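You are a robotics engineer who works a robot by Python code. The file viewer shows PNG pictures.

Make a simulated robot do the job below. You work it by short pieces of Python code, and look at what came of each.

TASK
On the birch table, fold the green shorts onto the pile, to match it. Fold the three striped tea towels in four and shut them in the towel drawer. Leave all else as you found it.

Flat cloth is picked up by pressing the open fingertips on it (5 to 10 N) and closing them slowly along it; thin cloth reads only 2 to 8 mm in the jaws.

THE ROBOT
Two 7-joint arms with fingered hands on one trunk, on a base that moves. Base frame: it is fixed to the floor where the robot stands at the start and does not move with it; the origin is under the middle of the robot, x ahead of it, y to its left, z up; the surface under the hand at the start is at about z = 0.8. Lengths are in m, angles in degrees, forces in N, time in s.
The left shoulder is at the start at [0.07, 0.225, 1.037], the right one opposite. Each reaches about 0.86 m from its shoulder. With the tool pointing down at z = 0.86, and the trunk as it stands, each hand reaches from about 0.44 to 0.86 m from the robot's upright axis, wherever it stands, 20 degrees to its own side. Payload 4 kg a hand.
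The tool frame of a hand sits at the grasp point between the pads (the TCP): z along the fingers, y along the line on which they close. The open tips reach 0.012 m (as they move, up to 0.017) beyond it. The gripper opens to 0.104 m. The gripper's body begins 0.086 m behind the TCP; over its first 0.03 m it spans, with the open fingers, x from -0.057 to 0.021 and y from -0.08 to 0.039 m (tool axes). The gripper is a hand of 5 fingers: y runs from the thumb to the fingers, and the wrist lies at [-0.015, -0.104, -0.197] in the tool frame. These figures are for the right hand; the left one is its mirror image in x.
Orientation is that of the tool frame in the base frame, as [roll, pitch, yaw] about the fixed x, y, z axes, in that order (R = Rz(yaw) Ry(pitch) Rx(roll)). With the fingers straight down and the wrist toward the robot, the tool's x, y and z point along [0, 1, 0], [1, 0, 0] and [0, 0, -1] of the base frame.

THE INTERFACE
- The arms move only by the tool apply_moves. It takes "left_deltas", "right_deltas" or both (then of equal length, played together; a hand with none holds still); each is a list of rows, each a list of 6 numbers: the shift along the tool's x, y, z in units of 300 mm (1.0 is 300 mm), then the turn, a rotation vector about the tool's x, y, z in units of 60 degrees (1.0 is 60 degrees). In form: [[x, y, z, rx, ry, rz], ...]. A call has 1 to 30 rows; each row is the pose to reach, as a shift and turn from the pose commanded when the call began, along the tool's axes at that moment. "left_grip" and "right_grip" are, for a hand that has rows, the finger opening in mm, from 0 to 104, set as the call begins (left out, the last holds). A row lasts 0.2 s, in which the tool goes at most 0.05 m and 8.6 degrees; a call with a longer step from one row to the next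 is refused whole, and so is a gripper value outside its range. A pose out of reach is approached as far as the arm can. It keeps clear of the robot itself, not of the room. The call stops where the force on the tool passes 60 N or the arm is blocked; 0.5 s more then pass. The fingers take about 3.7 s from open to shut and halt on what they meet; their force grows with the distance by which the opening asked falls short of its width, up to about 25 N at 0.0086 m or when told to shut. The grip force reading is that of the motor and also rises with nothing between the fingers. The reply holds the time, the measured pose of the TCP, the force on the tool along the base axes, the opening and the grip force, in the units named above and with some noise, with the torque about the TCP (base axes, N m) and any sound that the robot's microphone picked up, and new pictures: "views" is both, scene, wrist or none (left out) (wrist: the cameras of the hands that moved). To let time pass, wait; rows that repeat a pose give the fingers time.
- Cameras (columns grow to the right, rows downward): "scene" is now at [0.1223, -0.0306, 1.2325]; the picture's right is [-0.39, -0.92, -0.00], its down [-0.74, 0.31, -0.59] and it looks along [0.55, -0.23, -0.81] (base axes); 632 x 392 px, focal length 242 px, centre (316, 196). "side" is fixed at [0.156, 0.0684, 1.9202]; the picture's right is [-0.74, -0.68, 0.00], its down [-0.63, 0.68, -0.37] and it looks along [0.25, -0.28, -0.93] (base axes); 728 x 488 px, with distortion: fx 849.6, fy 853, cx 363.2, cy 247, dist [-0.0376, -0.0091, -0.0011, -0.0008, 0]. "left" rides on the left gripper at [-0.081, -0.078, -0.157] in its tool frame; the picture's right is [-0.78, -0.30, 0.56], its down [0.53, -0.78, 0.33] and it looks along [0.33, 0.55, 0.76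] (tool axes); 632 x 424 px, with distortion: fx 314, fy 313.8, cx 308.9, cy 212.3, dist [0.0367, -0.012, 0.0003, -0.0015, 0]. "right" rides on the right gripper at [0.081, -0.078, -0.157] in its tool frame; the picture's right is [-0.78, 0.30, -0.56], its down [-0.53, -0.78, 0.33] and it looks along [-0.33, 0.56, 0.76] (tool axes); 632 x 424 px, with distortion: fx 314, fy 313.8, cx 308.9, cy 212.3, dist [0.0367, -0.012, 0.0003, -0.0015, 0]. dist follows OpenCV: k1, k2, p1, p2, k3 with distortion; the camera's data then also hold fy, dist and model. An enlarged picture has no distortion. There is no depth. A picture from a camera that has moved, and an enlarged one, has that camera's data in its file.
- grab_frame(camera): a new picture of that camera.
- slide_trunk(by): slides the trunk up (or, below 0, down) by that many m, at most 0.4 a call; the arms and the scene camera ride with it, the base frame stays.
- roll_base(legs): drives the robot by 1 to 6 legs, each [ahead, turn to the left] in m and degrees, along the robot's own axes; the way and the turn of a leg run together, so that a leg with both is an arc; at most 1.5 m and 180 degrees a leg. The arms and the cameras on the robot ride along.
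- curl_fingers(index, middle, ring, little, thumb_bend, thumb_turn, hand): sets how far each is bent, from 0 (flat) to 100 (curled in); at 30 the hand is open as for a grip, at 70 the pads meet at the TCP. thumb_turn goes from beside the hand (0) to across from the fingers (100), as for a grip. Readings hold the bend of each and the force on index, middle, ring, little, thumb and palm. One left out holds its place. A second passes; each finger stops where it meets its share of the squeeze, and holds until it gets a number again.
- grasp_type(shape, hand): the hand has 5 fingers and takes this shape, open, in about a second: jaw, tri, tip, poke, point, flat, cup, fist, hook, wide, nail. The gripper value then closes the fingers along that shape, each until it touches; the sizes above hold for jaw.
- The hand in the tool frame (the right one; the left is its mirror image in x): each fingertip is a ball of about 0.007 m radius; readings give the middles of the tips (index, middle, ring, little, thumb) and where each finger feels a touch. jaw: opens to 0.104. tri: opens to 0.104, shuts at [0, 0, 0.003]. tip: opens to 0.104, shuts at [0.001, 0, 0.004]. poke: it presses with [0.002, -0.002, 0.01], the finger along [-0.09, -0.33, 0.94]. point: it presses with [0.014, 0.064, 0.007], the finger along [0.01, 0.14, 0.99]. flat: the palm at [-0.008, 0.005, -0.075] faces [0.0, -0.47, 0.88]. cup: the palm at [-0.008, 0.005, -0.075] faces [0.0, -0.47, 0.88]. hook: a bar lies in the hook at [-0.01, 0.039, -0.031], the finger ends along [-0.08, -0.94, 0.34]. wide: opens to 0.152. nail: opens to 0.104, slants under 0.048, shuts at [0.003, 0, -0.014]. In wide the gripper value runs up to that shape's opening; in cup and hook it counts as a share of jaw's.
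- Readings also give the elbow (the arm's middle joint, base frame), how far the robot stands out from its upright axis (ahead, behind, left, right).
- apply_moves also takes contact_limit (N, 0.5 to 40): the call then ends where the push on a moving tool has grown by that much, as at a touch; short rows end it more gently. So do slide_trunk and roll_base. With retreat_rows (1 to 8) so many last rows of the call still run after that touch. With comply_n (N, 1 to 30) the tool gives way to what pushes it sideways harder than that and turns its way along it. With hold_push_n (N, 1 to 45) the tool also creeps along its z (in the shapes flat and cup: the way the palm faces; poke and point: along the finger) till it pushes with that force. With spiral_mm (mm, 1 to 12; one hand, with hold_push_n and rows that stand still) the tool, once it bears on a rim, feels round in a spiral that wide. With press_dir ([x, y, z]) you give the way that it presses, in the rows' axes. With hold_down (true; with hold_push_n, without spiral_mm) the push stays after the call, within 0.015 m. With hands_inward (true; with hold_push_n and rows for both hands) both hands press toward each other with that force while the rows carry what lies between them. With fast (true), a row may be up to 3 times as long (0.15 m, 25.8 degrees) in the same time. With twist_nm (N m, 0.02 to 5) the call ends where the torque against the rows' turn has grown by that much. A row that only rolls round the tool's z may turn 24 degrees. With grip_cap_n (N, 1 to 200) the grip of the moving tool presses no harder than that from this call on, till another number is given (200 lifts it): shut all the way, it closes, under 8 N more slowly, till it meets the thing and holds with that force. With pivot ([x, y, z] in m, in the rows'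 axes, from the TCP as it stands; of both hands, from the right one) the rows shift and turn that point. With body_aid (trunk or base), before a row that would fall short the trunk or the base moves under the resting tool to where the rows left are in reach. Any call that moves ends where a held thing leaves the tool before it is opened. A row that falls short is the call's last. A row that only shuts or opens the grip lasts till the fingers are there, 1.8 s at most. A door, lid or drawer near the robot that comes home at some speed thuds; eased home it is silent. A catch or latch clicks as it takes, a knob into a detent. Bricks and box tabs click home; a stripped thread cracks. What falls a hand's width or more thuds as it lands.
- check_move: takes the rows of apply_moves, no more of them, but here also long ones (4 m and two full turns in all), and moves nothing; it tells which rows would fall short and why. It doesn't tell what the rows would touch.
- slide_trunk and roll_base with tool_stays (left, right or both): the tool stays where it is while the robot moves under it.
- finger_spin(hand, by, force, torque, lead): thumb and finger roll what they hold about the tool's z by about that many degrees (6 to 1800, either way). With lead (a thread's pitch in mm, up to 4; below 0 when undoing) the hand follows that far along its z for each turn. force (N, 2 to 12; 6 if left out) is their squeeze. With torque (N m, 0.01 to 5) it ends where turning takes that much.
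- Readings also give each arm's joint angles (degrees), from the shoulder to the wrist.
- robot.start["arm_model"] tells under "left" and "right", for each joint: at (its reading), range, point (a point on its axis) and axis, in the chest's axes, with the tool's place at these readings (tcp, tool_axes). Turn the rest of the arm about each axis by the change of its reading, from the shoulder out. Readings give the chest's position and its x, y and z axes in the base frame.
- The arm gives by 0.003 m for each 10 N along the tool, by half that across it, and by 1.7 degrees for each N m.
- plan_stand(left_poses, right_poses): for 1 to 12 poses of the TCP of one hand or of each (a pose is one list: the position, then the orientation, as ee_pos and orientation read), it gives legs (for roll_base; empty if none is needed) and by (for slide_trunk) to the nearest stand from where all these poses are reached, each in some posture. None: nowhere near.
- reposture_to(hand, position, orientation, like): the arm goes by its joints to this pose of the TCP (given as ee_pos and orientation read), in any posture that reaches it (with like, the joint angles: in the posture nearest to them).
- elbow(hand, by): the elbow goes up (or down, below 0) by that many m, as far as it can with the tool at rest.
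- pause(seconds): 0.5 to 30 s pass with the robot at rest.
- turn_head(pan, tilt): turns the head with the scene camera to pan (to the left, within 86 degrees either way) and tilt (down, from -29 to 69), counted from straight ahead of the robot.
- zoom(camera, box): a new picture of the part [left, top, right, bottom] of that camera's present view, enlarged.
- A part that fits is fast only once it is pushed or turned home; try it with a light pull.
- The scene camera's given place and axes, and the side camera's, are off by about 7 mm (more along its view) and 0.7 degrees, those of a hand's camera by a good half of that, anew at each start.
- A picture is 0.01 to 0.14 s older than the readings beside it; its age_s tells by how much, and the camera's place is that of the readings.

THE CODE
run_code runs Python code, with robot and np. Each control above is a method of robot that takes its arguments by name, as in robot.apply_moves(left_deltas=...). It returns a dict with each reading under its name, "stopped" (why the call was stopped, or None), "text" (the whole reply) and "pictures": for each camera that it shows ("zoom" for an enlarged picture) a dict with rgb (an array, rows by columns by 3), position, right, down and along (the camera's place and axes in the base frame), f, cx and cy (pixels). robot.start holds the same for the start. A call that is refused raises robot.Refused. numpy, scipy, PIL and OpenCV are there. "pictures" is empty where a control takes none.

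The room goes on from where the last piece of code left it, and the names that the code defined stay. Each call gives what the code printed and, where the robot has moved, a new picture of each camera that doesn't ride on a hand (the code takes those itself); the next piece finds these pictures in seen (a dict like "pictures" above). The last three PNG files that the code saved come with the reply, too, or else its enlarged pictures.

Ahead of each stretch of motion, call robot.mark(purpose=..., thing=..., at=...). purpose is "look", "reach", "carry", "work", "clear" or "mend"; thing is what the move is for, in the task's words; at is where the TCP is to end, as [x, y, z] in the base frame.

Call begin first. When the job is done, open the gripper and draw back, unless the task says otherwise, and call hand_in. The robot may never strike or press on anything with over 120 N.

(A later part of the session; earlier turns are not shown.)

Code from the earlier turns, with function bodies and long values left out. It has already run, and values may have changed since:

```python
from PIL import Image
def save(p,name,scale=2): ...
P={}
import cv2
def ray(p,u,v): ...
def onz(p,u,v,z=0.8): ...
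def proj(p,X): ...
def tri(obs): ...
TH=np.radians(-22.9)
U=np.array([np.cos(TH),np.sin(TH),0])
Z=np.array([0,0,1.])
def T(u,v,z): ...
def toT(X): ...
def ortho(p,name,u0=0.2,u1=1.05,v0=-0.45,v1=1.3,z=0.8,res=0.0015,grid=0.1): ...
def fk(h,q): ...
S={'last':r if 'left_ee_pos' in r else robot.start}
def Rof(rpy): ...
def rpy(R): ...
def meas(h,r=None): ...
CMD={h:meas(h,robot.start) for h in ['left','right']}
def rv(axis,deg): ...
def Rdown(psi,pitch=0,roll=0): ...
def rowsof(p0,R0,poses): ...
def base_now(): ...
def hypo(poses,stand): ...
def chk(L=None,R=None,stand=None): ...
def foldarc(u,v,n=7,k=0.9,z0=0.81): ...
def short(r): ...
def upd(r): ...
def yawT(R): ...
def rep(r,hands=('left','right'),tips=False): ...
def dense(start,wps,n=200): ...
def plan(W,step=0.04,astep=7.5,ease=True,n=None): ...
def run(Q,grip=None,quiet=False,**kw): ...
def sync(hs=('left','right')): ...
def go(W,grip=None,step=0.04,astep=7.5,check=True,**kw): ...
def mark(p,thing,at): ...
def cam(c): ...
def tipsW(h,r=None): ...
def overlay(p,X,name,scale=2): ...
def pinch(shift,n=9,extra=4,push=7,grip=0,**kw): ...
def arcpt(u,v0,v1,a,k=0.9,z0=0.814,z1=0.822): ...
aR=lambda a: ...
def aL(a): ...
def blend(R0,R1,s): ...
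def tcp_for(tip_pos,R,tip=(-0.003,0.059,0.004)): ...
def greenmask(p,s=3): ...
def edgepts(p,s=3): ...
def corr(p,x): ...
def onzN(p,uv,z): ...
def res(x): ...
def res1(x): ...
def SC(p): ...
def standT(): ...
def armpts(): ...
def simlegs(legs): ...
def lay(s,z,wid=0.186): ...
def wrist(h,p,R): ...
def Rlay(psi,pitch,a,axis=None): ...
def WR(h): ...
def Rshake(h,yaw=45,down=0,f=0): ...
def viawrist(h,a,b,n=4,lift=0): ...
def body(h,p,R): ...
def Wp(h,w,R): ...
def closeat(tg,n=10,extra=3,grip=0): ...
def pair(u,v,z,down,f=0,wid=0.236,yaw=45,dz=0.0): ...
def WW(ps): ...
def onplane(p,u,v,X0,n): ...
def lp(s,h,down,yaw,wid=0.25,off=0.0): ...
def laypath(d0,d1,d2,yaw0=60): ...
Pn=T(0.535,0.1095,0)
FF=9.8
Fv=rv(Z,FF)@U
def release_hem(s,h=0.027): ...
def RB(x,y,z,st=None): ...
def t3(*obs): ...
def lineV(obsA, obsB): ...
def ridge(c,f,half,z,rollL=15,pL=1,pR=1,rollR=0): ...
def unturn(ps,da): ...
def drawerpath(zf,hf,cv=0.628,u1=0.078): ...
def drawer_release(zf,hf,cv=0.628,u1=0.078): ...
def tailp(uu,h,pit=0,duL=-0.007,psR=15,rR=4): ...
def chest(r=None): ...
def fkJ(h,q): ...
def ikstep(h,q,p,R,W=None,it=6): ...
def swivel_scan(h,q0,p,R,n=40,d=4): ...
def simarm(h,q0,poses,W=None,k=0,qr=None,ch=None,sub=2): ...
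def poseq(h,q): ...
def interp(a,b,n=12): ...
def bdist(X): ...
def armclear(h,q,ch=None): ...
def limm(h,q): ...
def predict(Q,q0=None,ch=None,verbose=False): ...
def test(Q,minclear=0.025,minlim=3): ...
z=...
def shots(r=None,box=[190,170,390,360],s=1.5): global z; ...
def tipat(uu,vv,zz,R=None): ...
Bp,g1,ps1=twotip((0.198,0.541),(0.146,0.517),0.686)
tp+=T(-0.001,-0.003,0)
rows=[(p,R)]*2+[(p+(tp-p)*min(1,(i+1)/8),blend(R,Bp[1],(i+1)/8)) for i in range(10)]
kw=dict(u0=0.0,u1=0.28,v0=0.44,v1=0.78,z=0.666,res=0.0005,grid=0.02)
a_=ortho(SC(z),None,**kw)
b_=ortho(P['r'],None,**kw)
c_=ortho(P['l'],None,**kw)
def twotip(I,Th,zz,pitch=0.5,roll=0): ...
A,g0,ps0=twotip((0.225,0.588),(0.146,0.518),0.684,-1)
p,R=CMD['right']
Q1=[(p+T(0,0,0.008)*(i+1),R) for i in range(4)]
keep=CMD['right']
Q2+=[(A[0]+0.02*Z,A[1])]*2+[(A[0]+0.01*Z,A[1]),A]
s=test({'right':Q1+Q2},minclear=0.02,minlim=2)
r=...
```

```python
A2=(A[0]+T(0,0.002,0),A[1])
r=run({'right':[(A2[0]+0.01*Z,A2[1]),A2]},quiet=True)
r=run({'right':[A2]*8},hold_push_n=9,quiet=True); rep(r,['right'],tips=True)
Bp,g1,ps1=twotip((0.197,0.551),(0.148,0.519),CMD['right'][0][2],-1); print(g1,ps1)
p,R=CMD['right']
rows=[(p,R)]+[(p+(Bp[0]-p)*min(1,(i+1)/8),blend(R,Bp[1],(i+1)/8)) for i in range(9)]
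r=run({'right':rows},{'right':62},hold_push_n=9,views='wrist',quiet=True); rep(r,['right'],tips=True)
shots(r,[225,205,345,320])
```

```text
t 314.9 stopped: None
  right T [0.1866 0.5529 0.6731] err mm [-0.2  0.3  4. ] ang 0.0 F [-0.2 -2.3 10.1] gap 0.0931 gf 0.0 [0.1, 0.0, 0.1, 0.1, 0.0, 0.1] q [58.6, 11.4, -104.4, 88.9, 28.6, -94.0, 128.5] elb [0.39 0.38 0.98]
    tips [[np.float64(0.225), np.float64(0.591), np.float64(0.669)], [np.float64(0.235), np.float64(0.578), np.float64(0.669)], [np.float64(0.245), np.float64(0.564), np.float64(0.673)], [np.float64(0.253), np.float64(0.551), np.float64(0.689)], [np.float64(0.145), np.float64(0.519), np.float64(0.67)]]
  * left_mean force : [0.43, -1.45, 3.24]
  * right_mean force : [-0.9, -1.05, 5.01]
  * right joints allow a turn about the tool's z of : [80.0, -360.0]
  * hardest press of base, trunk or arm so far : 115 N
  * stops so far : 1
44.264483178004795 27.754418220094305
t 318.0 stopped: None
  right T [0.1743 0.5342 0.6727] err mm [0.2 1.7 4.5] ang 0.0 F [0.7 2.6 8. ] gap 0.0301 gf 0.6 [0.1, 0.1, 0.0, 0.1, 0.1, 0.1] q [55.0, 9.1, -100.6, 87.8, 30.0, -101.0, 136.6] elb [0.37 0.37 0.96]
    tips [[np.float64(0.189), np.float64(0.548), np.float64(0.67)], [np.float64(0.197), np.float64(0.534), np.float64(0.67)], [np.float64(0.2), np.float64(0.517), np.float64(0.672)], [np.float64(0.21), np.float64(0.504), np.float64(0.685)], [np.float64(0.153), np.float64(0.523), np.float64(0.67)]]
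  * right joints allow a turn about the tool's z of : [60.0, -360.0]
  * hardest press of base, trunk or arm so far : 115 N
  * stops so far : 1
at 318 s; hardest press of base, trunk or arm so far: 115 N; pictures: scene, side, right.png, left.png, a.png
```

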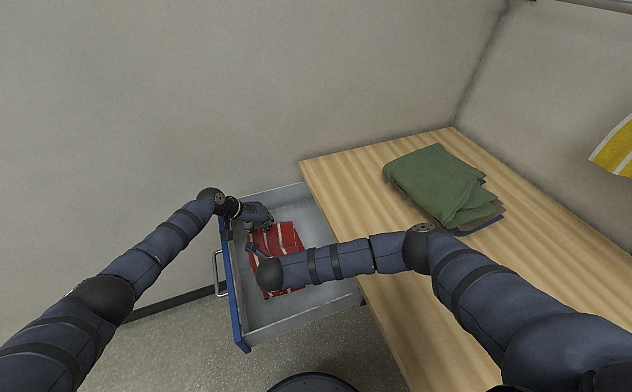

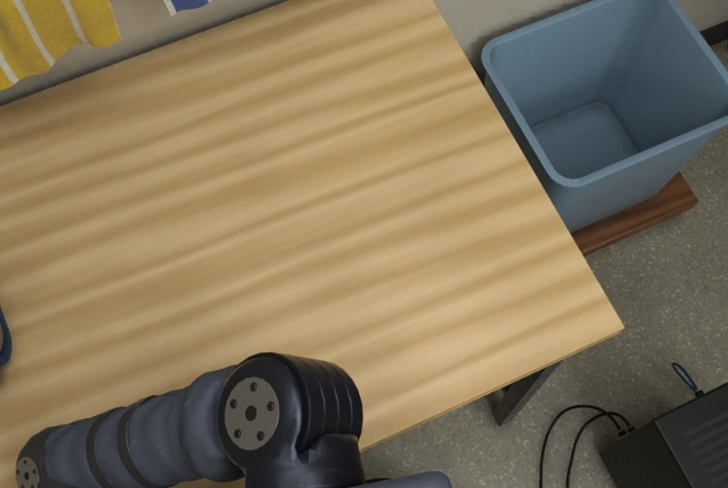

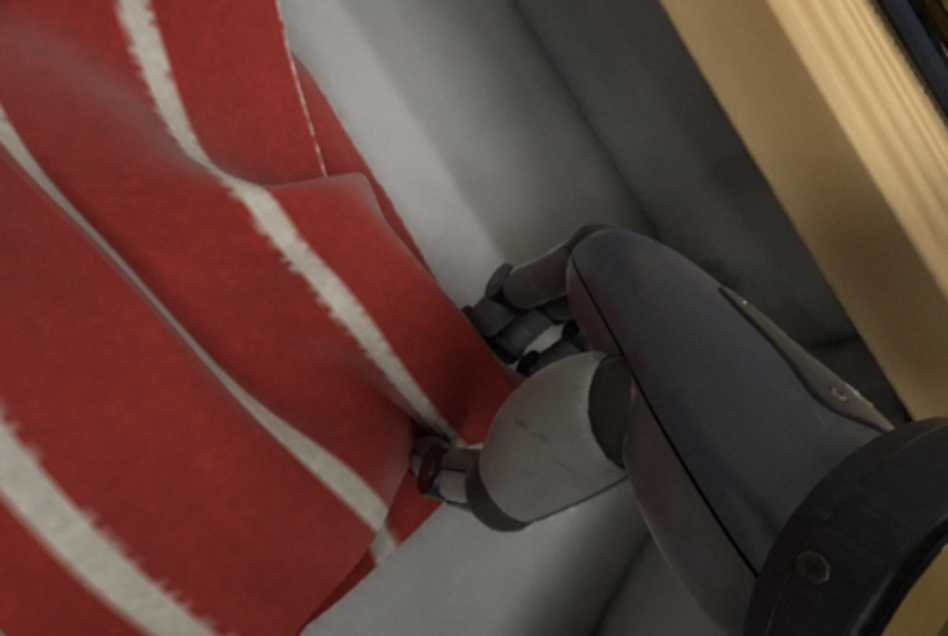

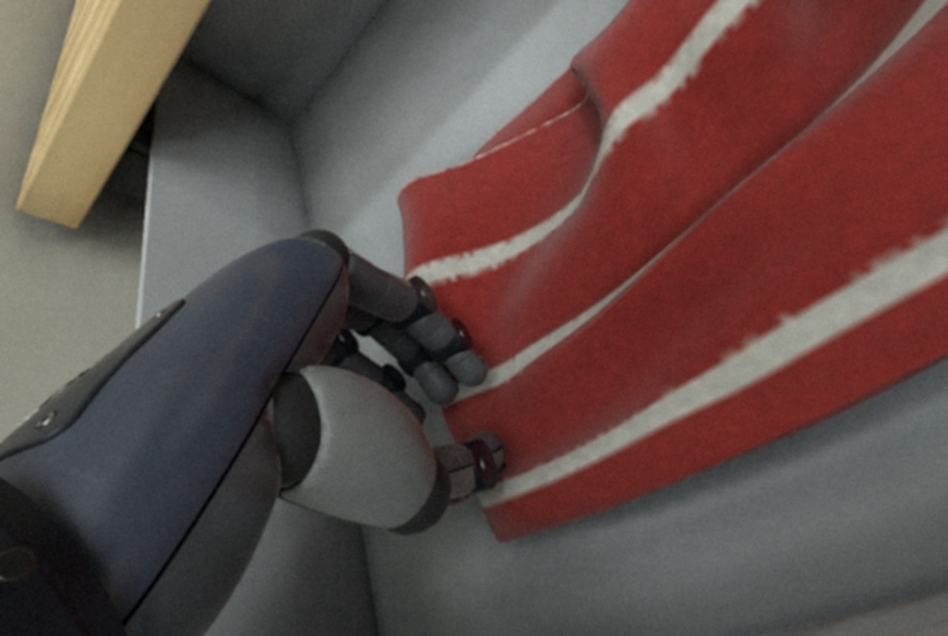

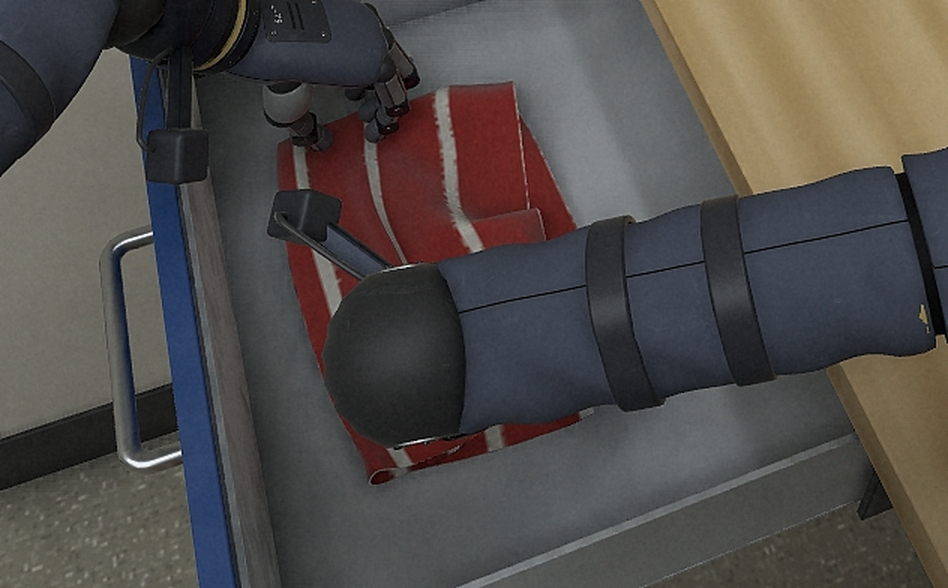

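```python
p,R=CMD['right']
Q1=[(p+T(0,0,0.006),R),(p+T(0,0,0.014),R),(p+T(0.004,0,0.022),R),(p+T(0.01,0,0.032),R),(p+T(0.014,-0.002,0.045),R)]
keep=CMD['right']; CMD['right']=Q1[-1]
Q2=plan({'right':[(T(0.19,0.535,0.745),Rdown(55,-3,0)),(T(0.19,0.52,0.775),Rdown(85,0,-3))]},step=0.025)['right']; CMD['right']=keep
s=test({'right':Q1+Q2},minclear=0.02,minlim=2); print(s,S['pred'])
if not s:
    mark('clear','red striped tea towel',Q2[-1][0])
    r=run({'right':Q1},{'right':34},quiet=True); print(r['stopped'],r['right_finger_gap'])
    r=run({'right':Q2},views='wrist')
    shots(r,[225,205,345,320])
    a_=ortho(SC(z),None,**kw); b_=ortho(P['r'],None,**kw)
    Image.fromarray(np.hstack([a_,b_])).save('o.png')
```

```text
{} {'right': {'clear': (0.046, 'dnear', 14), 'row': 0, 'lim': (9.3, 6), 'limrow': 4, 'q': array([  74.,   28., -110.,  119.,   26.,  -79.,   97.]), 'elb': array([0.478, 0.368, 1.067]), 'minz': np.float64(0.964)}}
None 0.0339
t 321.7 stopped: None
  right T [0.1899 0.5202 0.775 ] err mm [-0.1  0.2 -0. ] ang 0.4 F [ 0.3  0.2 -1.1] gap 0.0339 gf 0.1 [0.0, 0.1, 0.0, 0.0, 0.1, 0.1] q [73.5, 27.9, -109.4, 119.0, 25.8, -79.2, 96.6] elb [0.48 0.37 1.06]
  * right joints allow a turn about the tool's z of : [90.0, -70.0]
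  * hardest press of base, trunk or arm so far : 115 N
  * stops so far : 1
at 322 s; hardest press of base, trunk or arm so far: 115 N; pictures: scene, side, left.png, a.png, o.png
```

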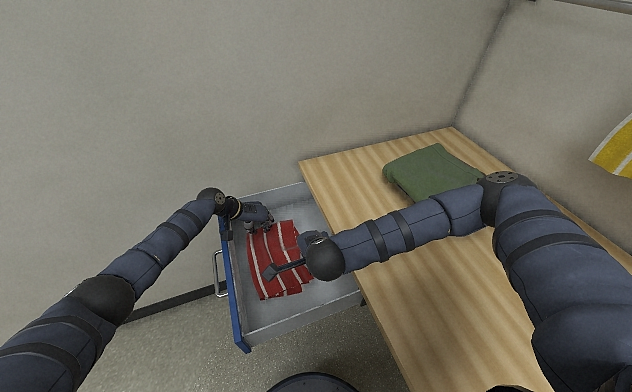

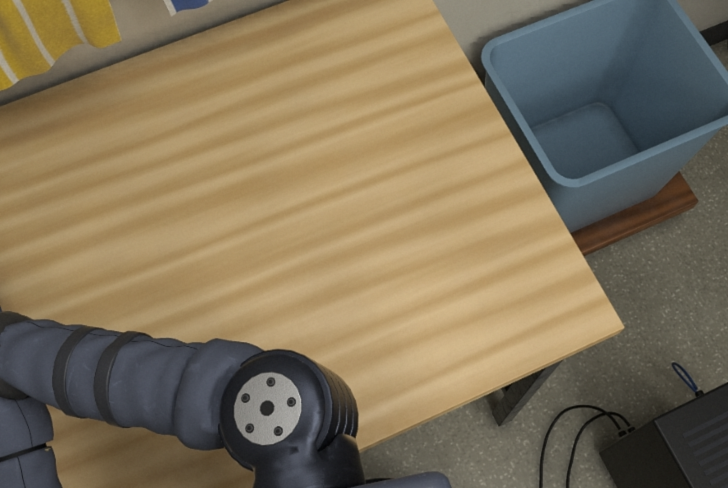

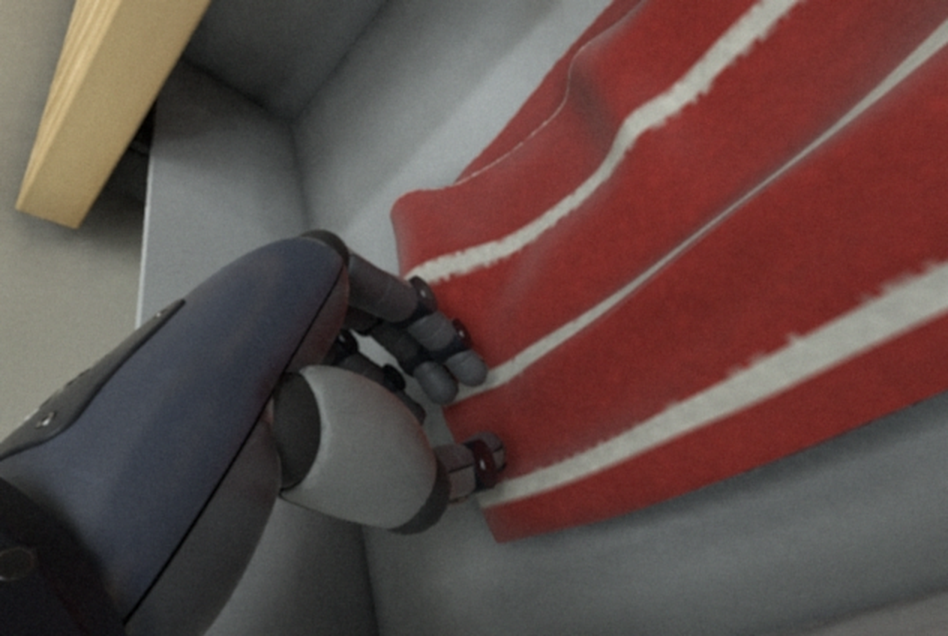

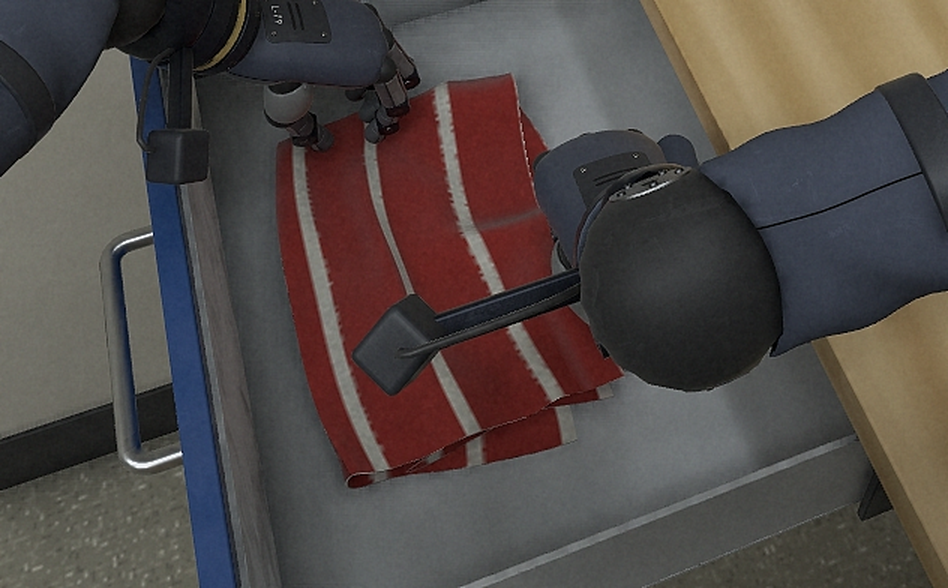

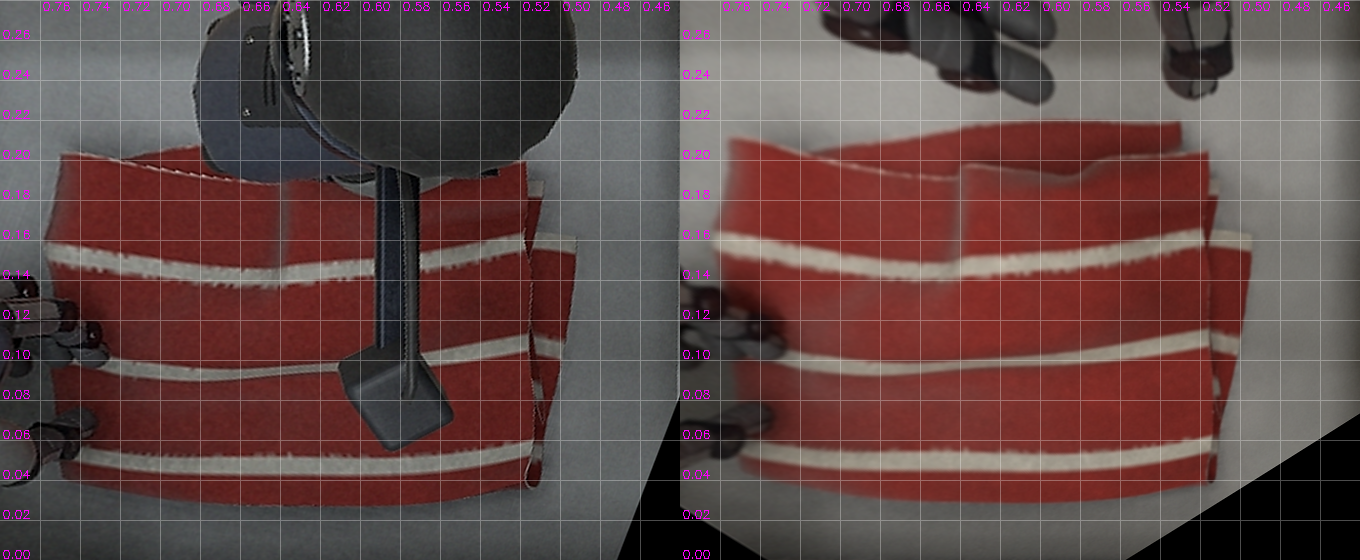

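```python
def chest_at(hd,zc,uv=None):
    u,v,ph=standT(); uv=(u,v) if uv is None else uv
    return T(uv[0],uv[1],zc),rv(Z,hd+np.degrees(TH))
print(chest(),chest_at(standT()[2],1.155))
class Sim:
    def __init__(s): s.q={h:np.array(S['last'][h+'_joint angles'],float) for h in ('left','right')}; s.ch=chest()
    def pose(s,h):
        c,Rc=s.ch; t,Rt,_,_=fkJ(h,s.q[h]); return Rc@t+c,Rc@Rt
    def stand(s,hd,zc,uv=None): s.ch=chest_at(hd,zc,uv)
    def go(s,name,W,**k):
        keep=dict(CMD)
        for h in W: CMD[h]=s.pose(h)
        Q=plan(W,**k); CMD.update(keep)
        pr=predict(Q,s.q,s.ch)
        for h in W:
            s.q[h]=simarm(h,s.q[h],Q[h],ch=s.ch)[-1][0]; d=pr[h]
            err=np.linalg.norm(s.pose(h)[0]-Q[h][-1][0])
            print(f"{name:9s}{h[0]} n={len(Q[h])} clear {d['clear']}@{d['row']} lim {d['lim']}@{d['limrow']} q {d['q']} elb {d['elb']}"+(f' ERR {err:.3f}' if err>0.003 else ''))
def liftpath(vc,vend,f=0,wid=0.246):
    return [pair(0.78,vc,1.07,12,0,wid,44),pair(0.71,vc,1.19,30,0,wid,52),pair(0.69,vc,1.38,35,0,wid,60),pair(0.655,vc+0.1*(vend-vc),1.55,25,0,wid+0.002,60),pair(0.585,vc+0.25*(vend-vc),1.665,12,0,wid+0.004,60)]
def laydown(ap=0.015):
    return [lp(-0.01,0.48,15,72),lp(0,0.432,20,72),lp(0.038,0.395,25,72),lp(0.13,0.305,38,70),lp(0.235+ap,0.205,50,62),lp(0.245+ap,0.175,55,58),lp(0.19+ap,0.16,60,55),lp(0.11+ap,0.115,67,50),lp(0.05+ap,0.068,73,46),lp(0.028+ap,0.03,77,42)]
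def setline(u0,v0,f):
    global Pn,FF,Fv
    Pn=T(u0,v0,0); FF=f; Fv=rv(Z,f)@U
u,v,ph=standT()
sm=Sim()
sm.go('up',{'left':[(CMD['left'][0]+0.04*Z,CMD['left'][1]),(T(0.09,0.72,0.80),Rdown(10,0,7)),(RB(0.54,0.17,0.93),Rdown(ph-5,12))],'right':[(T(0.19,0.52,0.79),Rdown(85,0,-3)),(T(0.22,0.53,0.86),Rdown(82,3,0)),(RB(0.54,-0.17,0.93),Rdown(ph+5,12))]})
sm.stand(0,1.215)
pre=pair(0.785,0.277,1.033,0,0,0.276); g=pair(0.85,0.277,1.033,0,0,0.246)
sm.go('pre',WW([pre])); sm.go('grasp',WW([g]))
sm.go('lift',WW(liftpath(0.277,0.13)))
setline(0.515,0.125,2)
ld=laydown()
sm.go('lower',WW(ld[:1])); sm.go('lay',WW(ld[1:]))
out=[lp(0.024,0.035,80,46,0.30),lp(0.024,0.05,78,52,0.355),lp(0.02,0.095,74,58,0.40)]
sm.go('out',WW(out))
a=ridge((0.63,0.11),2,0.098,0.86,9); b=ridge((0.63,0.11),2,0.098,0.813,9)
sm.go('toridge',{'left':[(T(0.6,0.3,0.91),Rdown(10,-5,5)),a[0],b[0]],'right':[(T(0.52,-0.03,0.9),Rdown(-5,-5,0)),a[1],b[1]]})
sm.go('lift4',WW([ridge((0.62,0.11),2,0.1,0.95,9),ridge((0.585,0.1),13,0.1,1.05,9)]))
sm.stand(77,1.215)
sm.go('drawer',WW(drawerpath(0.675,0.1)))
```

```text
(array([0.0803, 0.0811, 1.1561]), array([[ 0.5945, -0.8041, -0.0002],
       [ 0.8041,  0.5945, -0.0003],
       [ 0.0003,  0.    ,  1.    ]])) (array([0.0784, 0.0803, 1.155 ]), array([[ 0.599 , -0.8007,  0.    ],
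       [ 0.8007,  0.599 ,  0.    ],
       [ 0.    ,  0.    ,  1.    ]]))
up       l n=13 clear (0.024, 'dfront', 14)@0 lim (19.5, 4)@12 q [ 40.  41. -41. 124.  25. -85.  48.] elb [-0.32   0.447  0.969]
up       r n=13 clear (0.059, 'table', 14)@0 lim (14.5, 4)@5 q [  90.   54. -101.  125.   35.  -66.   81.] elb [0.576 0.263 1.151]
pre      l n=15 clear (0.071, 'pile', 9)@14 lim (20.5, 4)@0 q [ 28.  29. -10.  78.  54. -14.  67.] elb [0.265 0.484 0.967]
pre      r n=15 clear (0.154, 'table', 4)@14 lim (-4.2, 7)@14 q [ 51.  11. -64.  73. -38. -45. 176.] elb [ 0.372 -0.164  1.017]
grasp    l n=4 clear (0.071, 'pile', 9)@0 lim (51.4, 2)@0 q [ 45.  31. -32.  59.  72.  -2.  62.] elb [0.327 0.49  1.023]
grasp    r n=4 clear (0.159, 'table', 4)@0 lim (-14.1, 7)@3 q [ 58.   1. -63.  49. -45. -34. 186.] elb [ 0.397 -0.106  1.05 ]
lift     l n=20 clear (0.077, 'pile', 8)@0 lim (10.3, 6)@11 q [ 119.   23.   -9.   60.   46. -101.   90.] elb [0.368 0.453 1.382]
lift     r n=20 clear (0.17, 'rail', 14)@5 lim (-2.6, 7)@0 q [123.   5. -33.  63.  47. -90. 119.] elb [ 0.378 -0.137  1.41 ]
lower    l n=12 clear (0.135, 'table', 4)@11 lim (3.3, 4)@11 q [  43.   16.   11.  141.   54. -103.  106.] elb [0.342 0.424 0.998]
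lower    r n=12 clear (0.186, 'table', 4)@11 lim (5.6, 4)@11 q [ 46.  39.  -9. 138.  59. -77. 122.] elb [ 0.309 -0.326  1.049]
lay      l n=19 clear (0.059, 'table', 4)@16 lim (2.9, 4)@0 q [  16.   12.  -15.  106.   18. -104.  112.] elb [0.221 0.395 0.91 ]
lay      r n=19 clear (0.066, 'table', 14)@18 lim (5.2, 4)@0 q [ 32.  28. -43. 102.  37. -93. 132.] elb [ 0.28  -0.262  0.968]
out      l n=5 clear (0.036, 'pile', 14)@2 lim (8.6, 6)@4 q [  11.   19.    6.  113.   42. -106.  101.] elb [0.192 0.44  0.914]
out      r n=5 clear (0.067, 'table', 14)@0 lim (22.4, 6)@0 q [ 22.  43. -25. 110.  61. -83. 120.] elb [ 0.221 -0.341  0.995]
toridge  l n=29 clear (0.049, 'pile', 14)@0 lim (5.5, 4)@28 q [ 68.  -7. -44.   7.  79. -61. -94.] elb [0.419 0.274 1.108]
toridge  r n=29 clear (0.056, 'table', 14)@28 lim (20.5, 6)@12 q [ 53.  25. -72.  85.  83. -58. -45.] elb [ 0.358 -0.243  1.034]
lift4    l n=8 clear (0.078, 'table', 14)@0 lim (21.3, 2)@0 q [ 70.  14. -46.  72.  71. -81. -36.] elb [0.419 0.397 1.116]
lift4    r n=8 clear (0.077, 'table', 14)@0 lim (34.2, 6)@7 q [ 72.  32. -61. 104. 101. -81. -35.] elb [ 0.389 -0.279  1.133]
drawer   l n=12 clear (0.02, 'dfront', 14)@11 lim (29.8, 2)@5 q [ 45.  15. -52.  49.  68. -53. -66.] elb [-0.177  0.468  0.994]
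drawer   r n=12 clear (0.06, 'table', 14)@7 lim (35.1, 6)@0 q [ 44.  13. -79.  74.  73. -55. -53.] elb [0.382 0.333 0.984]
at 322 s; hardest press of base, trunk or arm so far: 115 N; pictures: none, as the robot has not moved
```

```python
def simelbow(sm,h,by):
    c,Rc=sm.ch; t,Rt,pts,J=fkJ(h,sm.q[h]); z0=pts[3][2]; q=sm.q[h].copy()
    for i in range(200):
        _,_,pts,J=fkJ(h,q); nv=np.linalg.svd(J)[2][-1]
        if abs(pts[3][2]-z0)>=abs(by): break
        dz=fkJ(h,q+0.1*nv)[2][3][2]-pts[3][2]
        qn=ikstep(h,q+nv*np.sign(dz*by),t,Rt)
        if limm(h,qn)[0]<1: break
        q=qn
    sm.q[h]=q; print('elbow',h,q.round(0),toT(Rc@fkJ(h,q)[2][3]+c).round(3))
def cycle(sm,zc,vc=0.277,hd=0,tail=(0.52,0.125,2),gu=0.85):
    sm.stand(hd,zc)
    pre=pair(gu-0.065,vc,1.033,0,0,0.276); g=pair(gu,vc,1.033,0,0,0.246)
    sm.go('pre',WW([pre])); sm.go('grasp',WW([g]))
    sm.go('lift',WW(liftpath(vc,tail[1])))
    setline(*tail); ld=laydown()
    sm.go('lower',WW(ld[:1])); sm.go('lay',WW(ld[1:]))
    sm.go('out',WW([lp(0.024,0.035,80,46,0.30),lp(0.024,0.05,78,52,0.355),lp(0.02,0.095,74,58,0.40)]))
    cc=(tail[0]+0.118,tail[1]-0.018)
    a=ridge(cc,2,0.098,0.86,9); b=ridge(cc,2,0.098,0.813,9)
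    sm.go('toridge',{'left':[(T(0.6,tail[1]+0.17,0.91),Rdown(10,-5,5)),a[0],b[0]],'right':[(T(0.52,tail[1]-0.15,0.9),Rdown(-5,-5,0)),a[1],b[1]]})
    sm.go('lift4',WW([ridge((cc[0]-0.01,cc[1]),2,0.1,0.95,9),ridge((0.585,0.1),13,0.1,1.05,9)]))
    sm.stand(77,zc)
    sm.go('drawer',WW(drawerpath(0.675,0.1)))
UP={'left':[(CMD['left'][0]+0.04*Z,CMD['left'][1]),(T(0.09,0.72,0.80),Rdown(10,0,7)),(RB(0.54,0.17,0.93),Rdown(ph-5,12))],'right':[(T(0.19,0.52,0.79),Rdown(85,0,-3)),(T(0.22,0.53,0.86),Rdown(82,3,0)),(RB(0.54,-0.17,0.93),Rdown(ph+5,12))]}
for zc,eb in ((1.155,-0.14),(1.18,-0.14)):
    sm=Sim(); sm.go('up',UP); simelbow(sm,'right',eb); cycle(sm,zc); print()
```

```text
up       l n=13 clear (0.024, 'dfront', 14)@0 lim (19.5, 4)@12 q [ 40.  41. -41. 124.  25. -85.  48.] elb [-0.32   0.447  0.969]
up       r n=13 clear (0.059, 'table', 14)@0 lim (14.5, 4)@5 q [  90.   54. -101.  125.   35.  -66.   81.] elb [0.576 0.263 1.151]
elbow right [ 48.  48. -52. 125.  29. -81.  56.] [0.548 0.244 1.01 ]
pre      l n=15 clear (0.046, 'table', 4)@14 lim (20.4, 4)@0 q [ 31.  26.  -3.  84.  45. -25.  72.] elb [0.281 0.471 0.909]
pre      r n=15 clear (0.033, 'table', 4)@12 lim (12.8, 2)@14 q [ 35. -10. -23.  79. -32. -31. 124.] elb [ 0.313 -0.054  0.902]
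grasp    l n=4 clear (0.046, 'pile', 8)@1 lim (46.5, 2)@3 q [ 43.  23. -12.  65.  52. -18.  65.] elb [0.334 0.457 0.948]
grasp    r n=4 clear (0.048, 'table', 4)@0 lim (7.5, 2)@3 q [ 47. -15. -16.  57. -42. -21. 132.] elb [ 0.356 -0.027  0.953]
lift     l n=20 clear (0.056, 'pile', 7)@0 lim (10.3, 6)@10 q [136.  19. -14.  33.  45. -93.  82.] elb [0.315 0.431 1.394]
lift     r n=20 clear (0.068, 'table', 4)@1 lim (2.9, 2)@9 q [133. -13.   5.  39.  11. -91.  98.] elb [ 0.333 -0.048  1.389]
lower    l n=12 clear (0.112, 'pile', 4)@11 lim (5.6, 6)@6 q [  57.   20.    6.  134.   57. -106.  113.] elb [0.382 0.443 1.003]
lower    r n=12 clear (0.162, 'table', 4)@11 lim (-10.3, 6)@10 q [  63.  -15.   17.  132.   30. -125.   86.] elb [ 0.404 -0.041  1.025]
lay      l n=19 clear (0.012, 'table', 4)@18 lim (3.5, 6)@17 q [  24.   17.  -19.  110.   26. -112.  119.] elb [0.258 0.422 0.874]
lay      r n=19 clear (0.004, 'table', 4)@18 lim (-10.4, 6)@0 q [  22.  -12.   -2.  106.   -7. -115.   89.] elb [ 0.25  -0.051  0.863]
out      l n=5 clear (0.013, 'table', 4)@0 lim (2.4, 6)@0 q [  19.   24.    4.  116.   49. -112.  109.] elb [0.226 0.465 0.877]
out      r n=5 clear (0.001, 'table', 4)@1 lim (-12.4, 6)@4 q [  27.   -7.   18.  113.   13. -127.   79.] elb [ 0.276 -0.084  0.871]
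toridge  l n=29 clear (0.028, 'table', 4)@0 lim (1.9, 6)@2 q [ 68.  -1. -47.  26.  77. -67. -80.] elb [0.421 0.309 1.043]
toridge  r n=29 clear (0.004, 'table', 4)@3 lim (-12.4, 6)@0 q [ 37.  12. -36.  89.  62. -88. -48.] elb [ 0.321 -0.176  0.906]
lift4    l n=8 clear (0.078, 'table', 14)@0 lim (23.5, 2)@0 q [ 77.  13. -46.  69.  74. -85. -35.] elb [0.43  0.392 1.093]
lift4    r n=8 clear (0.049, 'table', 4)@0 lim (0.1, 6)@7 q [  58.    9.  -26.  102.   83. -115.  -29.] elb [ 0.399 -0.164  0.999]
drawer   l n=12 clear (0.02, 'dfront', 14)@11 lim (31.9, 2)@5 q [ 47.  20. -54.  61.  67. -59. -57.] elb [-0.205  0.478  0.949]
drawer   r n=12 clear (0.004, 'table', 4)@11 lim (0.7, 6)@0 q [ 27.   5. -45.  84.  50. -82. -58.] elb [0.325 0.277 0.867]

up       l n=13 clear (0.024, 'dfront', 14)@0 lim (19.5, 4)@12 q [ 40.  41. -41. 124.  25. -85.  48.] elb [-0.32   0.447  0.969]
up       r n=13 clear (0.059, 'table', 14)@0 lim (14.5, 4)@5 q [  90.   54. -101.  125.   35.  -66.   81.] elb [0.576 0.263 1.151]
elbow right [ 48.  48. -52. 125.  29. -81.  56.] [0.548 0.244 1.01 ]
pre      l n=15 clear (0.061, 'pile', 9)@14 lim (20.4, 4)@0 q [ 29.  26.  -5.  81.  48. -21.  70.] elb [0.273 0.475 0.932]
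pre      r n=15 clear (0.051, 'table', 4)@11 lim (11.1, 2)@14 q [ 33. -12. -20.  77. -36. -27. 124.] elb [ 0.302 -0.046  0.921]
grasp    l n=4 clear (0.056, 'pile', 8)@1 lim (48.2, 2)@2 q [ 43.  25. -16.  63.  58. -13.  62.] elb [0.329 0.465 0.972]
grasp    r n=4 clear (0.067, 'table', 4)@0 lim (4.9, 2)@3 q [ 45. -18. -10.  54. -49. -16. 133.] elb [ 0.347 -0.015  0.974]
lift     l n=20 clear (0.066, 'pile', 8)@0 lim (11.0, 6)@11 q [128.  21. -13.  46.  47. -97.  87.] elb [0.342 0.445 1.386]
lift     r n=20 clear (0.084, 'table', 4)@1 lim (1.9, 2)@9 q [126. -15.   5.  51.   9. -96.  98.] elb [ 0.359 -0.039  1.383]
lower    l n=12 clear (0.125, 'pile', 4)@11 lim (6.8, 6)@5 q [  51.   20.    7.  137.   56. -103.  111.] elb [0.364 0.446 1.002]
lower    r n=12 clear (0.163, 'table', 4)@11 lim (-9.0, 6)@9 q [  58.  -16.   18.  135.   30. -124.   83.] elb [ 0.39  -0.034  1.026]
lay      l n=19 clear (0.033, 'table', 4)@18 lim (6.2, 4)@0 q [  22.   17.  -19.  108.   24. -108.  118.] elb [0.245 0.419 0.892]
lay      r n=19 clear (0.029, 'table', 4)@17 lim (-8.7, 6)@0 q [  19.  -14.   -0.  104.   -9. -111.   87.] elb [ 0.236 -0.042  0.885]
out      l n=5 clear (0.034, 'table', 4)@0 lim (6.2, 6)@0 q [  16.   24.    3.  115.   48. -108.  107.] elb [0.211 0.465 0.896]
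out      r n=5 clear (0.024, 'table', 4)@2 lim (-8.7, 6)@4 q [  24.   -9.   19.  112.   11. -124.   76.] elb [ 0.262 -0.076  0.89 ]
toridge  l n=29 clear (0.049, 'pile', 14)@0 lim (5.7, 6)@2 q [ 69.  -4. -46.  17.  79. -64. -86.] elb [0.421 0.291 1.073]
toridge  r n=29 clear (0.022, 'table', 4)@3 lim (-8.6, 6)@0 q [ 35.  11. -36.  87.  60. -86. -51.] elb [ 0.313 -0.174  0.924]
lift4    l n=8 clear (0.078, 'table', 14)@0 lim (21.6, 2)@0 q [ 74.  14. -47.  70.  73. -83. -35.] elb [0.426 0.396 1.104]
lift4    r n=8 clear (0.066, 'table', 4)@0 lim (1.5, 6)@7 q [  55.   10.  -27.  103.   81. -113.  -32.] elb [ 0.388 -0.168  1.007]
drawer   l n=12 clear (0.02, 'dfront', 14)@11 lim (31.4, 2)@5 q [ 46.  18. -54.  57.  68. -56. -60.] elb [-0.196  0.475  0.968]
drawer   r n=12 clear (0.026, 'table', 4)@11 lim (2.2, 6)@0 q [ 26.   4. -45.  80.  49. -79. -61.] elb [0.32  0.272 0.889]
at 322 s; hardest press of base, trunk or arm so far: 115 N; pictures: none, as the robot has not moved
```

```python
import time,io,contextlib
class Sim(Sim):
    log=None
    def go(s,name,W,**k):
        keep=dict(CMD)
        for h in W: CMD[h]=s.pose(h)
        Q=plan(W,**k); CMD.update(keep)
        if s.log is None: s.log=[]
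        for h in W:
            o=simarm(h,s.q[h],Q[h],ch=s.ch,sub=1); s.q[h]=o[-1][0]
            cl=min((armclear(h,q,s.ch) for q,e in o),key=lambda c:c[0]); lm=min(limm(h,q) for q,e in o); ez=min(e[2] for q,e in o); s6=max(q[5] for q,e in o)
            s.log.append((name,h[0],cl,lm,round(ez,3),round(s6),s.q[h].round(0)))
    def summary(s):
        out=[]
        for h in 'lr':
            l=[x for x in s.log if x[1]==h and x[0]!='up']
            a=min(l,key=lambda x:x[4]); b=min(l,key=lambda x:x[3]); out.append(f"{h}: elbz {a[4]} ({a[0]}) lim {b[3]} ({b[0]}) J6max {max(x[5] for x in l)}")
        return ' | '.join(out)
    def show(s):
        for x in s.log: print(*x)
def cycle(sm,zc,vc=0.277,hd=0,tail=(0.52,0.125,2),gu=0.85,dn=0,rollL=14):
    sm.stand(hd,zc)
    pre=pair(gu-0.065,vc,1.033+0.001*dn,dn+5,0,0.276); g=pair(gu,vc,1.033,dn,0,0.246)
    sm.go('pre',WW([pre])); sm.go('grasp',WW([g]))
    lpth=liftpath(vc,tail[1]); lpth[0]=pair(0.78,vc,1.07,max(12,dn+4),0,0.246,44)
    sm.go('lift',WW(lpth))
    setline(*tail); ld=laydown()
    sm.go('lower',WW(ld[:1])); sm.go('lay',WW(ld[1:]))
    sm.go('out',WW([lp(0.024,0.035,80,46,0.30),lp(0.024,0.05,78,52,0.355),lp(0.02,0.095,74,58,0.40)]))
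    cc=(tail[0]+0.118,tail[1]-0.018)
    a=ridge(cc,2,0.098,0.86,rollL); b=ridge(cc,2,0.098,0.813,rollL)
    sm.go('toridge',{'left':[(T(0.6,tail[1]+0.17,0.91),Rdown(10,-5,5)),a[0],b[0]],'right':[(T(0.52,tail[1]-0.15,0.9),Rdown(-5,-5,0)),a[1],b[1]]})
    sm.go('lift4',WW([ridge((cc[0]-0.01,cc[1]),2,0.1,0.95,rollL),ridge((0.585,0.1),13,0.1,1.05,rollL)]))
    sm.stand(77,zc)
    sm.go('drawer',WW(drawerpath(0.675,0.1)))
t0=time.time()
sm0=Sim(); sm0.go('up',UP)
for el,er,dn in [(0,0,12),(0,-0.05,0),(0,-0.05,12),(0.05,-0.05,12),(0.05,-0.08,12),(0.1,-0.03,20),(0.05,0,20)]:
    sm=Sim(); sm.q={h:sm0.q[h].copy() for h in sm0.q}
    with contextlib.redirect_stdout(io.StringIO()):
        if el: simelbow(sm,'left',el)
        if er: simelbow(sm,'right',er)
    cycle(sm,1.215,dn=dn); print((el,er,dn),sm.summary())
print(time.time()-t0)
```

```text
(0, 0, 12) l: elbz 0.926 (out) lim (3.8, 4) (lay) J6max -27 | r: elbz 1.007 (drawer) lim (2.8, 7) (grasp) J6max -39
(0, -0.05, 0) l: elbz 0.902 (out) lim (-0.4, 6) (lower) J6max -2 | r: elbz 0.918 (out) lim (-4.6, 7) (grasp) J6max -28
(0, -0.05, 12) l: elbz 0.926 (out) lim (3.8, 4) (lay) J6max -27 | r: elbz 0.946 (lay) lim (6.2, 4) (lay) J6max -37
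(0.05, -0.05, 12) l: elbz 0.977 (lay) lim (3.8, 4) (lay) J6max -20 | r: elbz 0.946 (lay) lim (6.2, 4) (lay) J6max -37
(0.05, -0.08, 12) l: elbz 0.977 (lay) lim (3.8, 4) (lay) J6max -20 | r: elbz 0.921 (out) lim (6.2, 4) (lay) J6max -36
(0.1, -0.03, 20) l: elbz 1.037 (drawer) lim (3.8, 4) (lay) J6max -24 | r: elbz 0.986 (lay) lim (6.2, 4) (lay) J6max -43
(0.05, 0, 20) l: elbz 0.979 (lay) lim (3.8, 4) (lay) J6max -31 | r: elbz 1.017 (drawer) lim (6.2, 4) (lay) J6max -43
5.32522177696228
at 322 s; hardest press of base, trunk or arm so far: 115 N; pictures: none, as the robot has not moved
```

```python
mark('clear','red striped tea towel',RB(0.54,0.17,0.99))
r=upd(robot.slide_trunk(by=0.06)); sync(); print(r['stopped'],r['chest position'])
u,v,ph=standT()
UP={'left':[(T(0.09,0.72,0.83),Rdown(10,0,7)),(RB(0.56,0.17,0.99),Rdown(ph-5,12))],'right':[(T(0.21,0.53,0.89),Rdown(82,3,0)),(RB(0.56,-0.17,0.99),Rdown(ph+5,12))]}
sm=Sim(); sm.go('up',UP); cycle(sm,1.215,dn=17,tail=(0.527,0.125,2)); sm.show()
Q=plan(UP,step=0.035); s=test(Q); print(s)
if not s:
    r=run(Q); z=robot.zoom(camera='scene',box=[205,190,375,350])['pictures']['zoom']; save(z,'a.png',1.5)
    print(simlegs([[0,-ph]]))
```

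```text
None [0.0809, 0.0817, 1.2161]
up l (0.055, 'dfront', 14) (23.5, 4) 1.011 -54 [ 41.  40. -41. 120.  26. -84.  46.]
up r (0.108, 'table', 14) (16.3, 4) 1.133 -64 [  91.   53. -102.  121.   36.  -64.   80.]
pre l (0.123, 'table', 4) (24.7, 4) 0.986 -50 [ 36.  27.  -4.  84.  37. -50.  84.]
pre r (0.167, 'rail', 12) (11.5, 7) 1.093 -57 [ 67.  15. -73.  79.   6. -57. 161.]
grasp l (0.104, 'pile', 7) (44.1, 2) 0.989 -36 [ 44.  21.  -8.  64.  40. -36.  75.]
grasp r (0.132, 'rail', 12) (7.7, 7) 1.093 -42 [ 68.   5. -73.  55.  -2. -42. 164.]
lift l (0.108, 'pile', 7) (12.7, 6) 0.985 -40 [120.  25. -13.  60.  50. -99.  92.]
lift r (0.142, 'rail', 12) (8.8, 7) 1.094 -47 [127.   9. -43.  63.  56. -85. 123.]
lower l (0.141, 'table', 4) (5.5, 4) 1.004 -95 [ 42.  23.   7. 139.  56. -95. 109.]
lower r (0.262, 'table', 4) (7.8, 4) 1.122 -58 [ 55.  57. -26. 136.  61. -58. 131.]
lay l (0.066, 'table', 4) (5.0, 4) 0.924 -77 [  20.   18.  -21.  103.   24. -101.  117.]
lay r (0.066, 'table', 14) (7.5, 4) 1.028 -55 [ 46.  35. -62. 100.  49. -82. 142.]
out l (0.035, 'pile', 14) (13.0, 6) 0.923 -100 [  13.   26.   -0.  111.   48. -101.  106.]
out r (0.067, 'table', 14) (31.5, 7) 1.03 -68 [ 39.  55. -50. 108.  70. -68. 126.]
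toridge l (0.048, 'pile', 14) (10.0, 4) 0.936 -57 [ 67.  -6. -49.  12.  83. -57. -94.]
toridge r (0.056, 'table', 14) (23.0, 4) 1.07 -49 [ 62.  26. -84.  81.  94. -51. -48.]
lift4 l (0.078, 'table', 14) (22.0, 2) 1.087 -59 [ 72.  18. -54.  77.  73. -74. -34.]
lift4 r (0.077, 'table', 14) (40.4, 4) 1.082 -52 [ 82.  35. -74. 104. 108. -72. -37.]
drawer l (0.02, 'dfront', 14) (31.6, 2) 1.003 -50 [ 47.  16. -59.  49.  73. -50. -65.]
drawer r (0.06, 'table', 14) (36.8, 2) 1.016 -46 [ 52.  14. -92.  74.  83. -46. -51.]
{}
t 326.1 stopped: None
  left T [0.01   0.6885 0.9897] err mm [-0.6 -0.3 -0.3] ang 0.2 F [3.1 0.2 0.9] gap 0.024 gf 0.0 [0.1, 0.1, 0.0, 0.1, 0.0, 0.0] q [40.0, 38.5, -39.0, 120.5, 25.2, -84.6, 44.3] elb [-0.31  0.45  1.02]
  right T [0.3405 0.6069 0.99  ] err mm [-0.1 -0.2  0. ] ang 0.3 F [-1.3 -0.2  0.3] gap 0.0339 gf 0.1 [0.1, 0.1, 0.1, 0.1, 0.0, 0.0] q [90.4, 52.8, -101.0, 121.0, 35.9, -64.4, 79.4] elb [0.57 0.27 1.21]
  * left joints allow a turn about the tool's z of : [220.0, -40.0]
  * right joints allow a turn about the tool's z of : [110.0, -40.0]
  * hardest press of base, trunk or arm so far : 115 N
  * stops so far : 1
{'end': array([ 0.041,  0.104, -0.   ]), 'maxv': np.float64(0.757), 'maxu': np.float64(0.693), 'base_maxu': np.float64(0.041), 'base_minv': np.float64(0.104)}
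at 326 s; hardest press of base, trunk or arm so far: 115 N; pictures: scene, side, a.png
```

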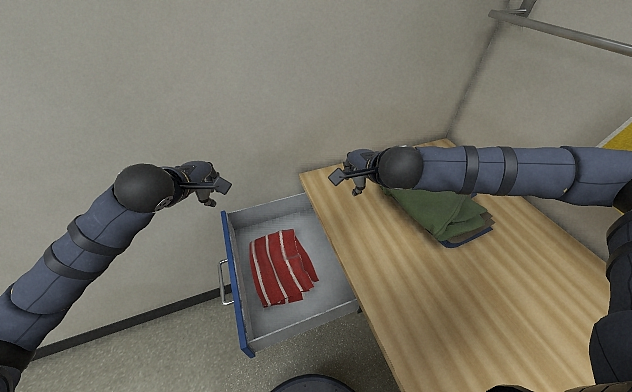

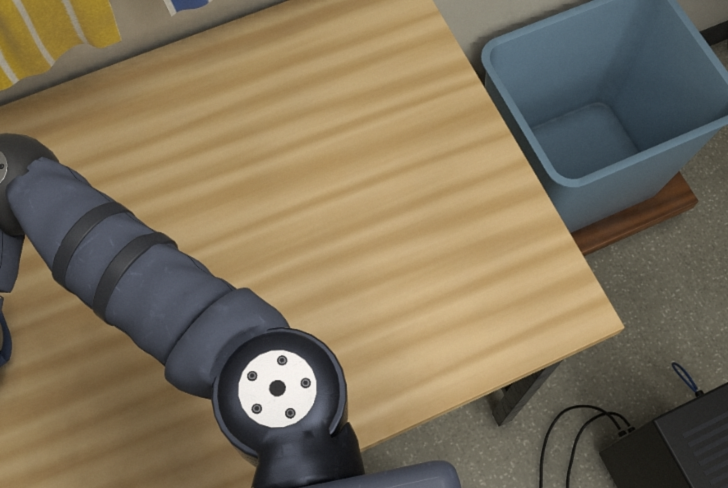

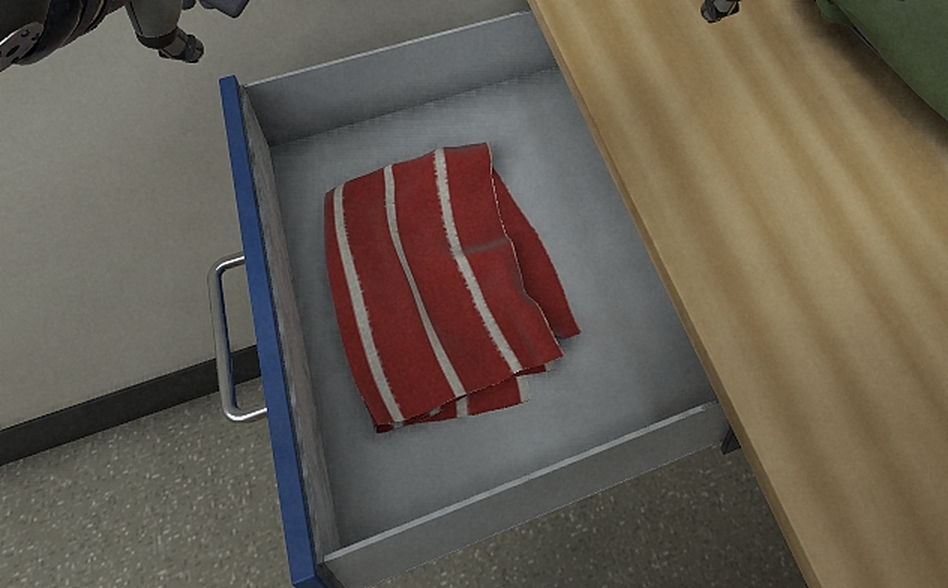

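```python
zs=SC(z)
print([toT(onz(zs,x/1.5,y/1.5,0.666)).round(3) for x,y in [(563,356),(580,333),(551,370),(528,400),(376,430),(490,144),(326,192)]])
mark('reach','yellow striped tea towel',T(0.85,0.40,1.033))
r=upd(robot.roll_base(legs=[[0,-ph]])); sync(); rep(r); print(standT())
z=robot.zoom(camera='scene',box=[90,20,310,160])['pictures']['zoom']; P['zy']=z; save(z,'a.png',2)
P['l']=cam('left'); P['r']=cam('right'); save(P['r'],'right.png',1.5); save(P['l'],'left.png',1.5)
```

```text
[array([0.199, 0.516, 0.666]), array([0.22 , 0.529, 0.666]), array([0.185, 0.508, 0.666]), array([0.159, 0.492, 0.666]), array([0.037, 0.513, 0.666]), array([0.207, 0.746, 0.666]), array([0.041, 0.749, 0.666])]
t 329.9 stopped: None
  left T [0.6053 0.2604 0.9896] err mm [-0.1  0.4 -0.3] ang 0.0 F [ 0.5  0.4 -0.8] gap 0.024 gf 0.0 [0.0, 0.0, 0.0, 0.0, 0.0, 0.0] q [40.1, 38.5, -39.0, 120.4, 25.3, -84.6, 44.2] elb [0.31 0.52 1.02]
  right T [ 0.5942 -0.0796  0.9905] err mm [-0.1  0.6 -0.5] ang 0.0 F [-0.3 -0.   0.8] gap 0.0339 gf 0.0 [0.1, 0.1, 0.0, 0.0, 0.1, 0.0] q [90.3, 52.8, -100.8, 121.1, 35.9, -64.5, 79.3] elb [ 0.32 -0.38  1.21]
  * hardest press of base, trunk or arm so far : 115 N
  * stops so far : 1
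(np.float64(0.04487581766109864), np.float64(0.10732069226970084), np.float64(-1.1999999999999993))
at 330 s; hardest press of base, trunk or arm so far: 115 N; pictures: scene, side, a.png, right.png, left.png
```

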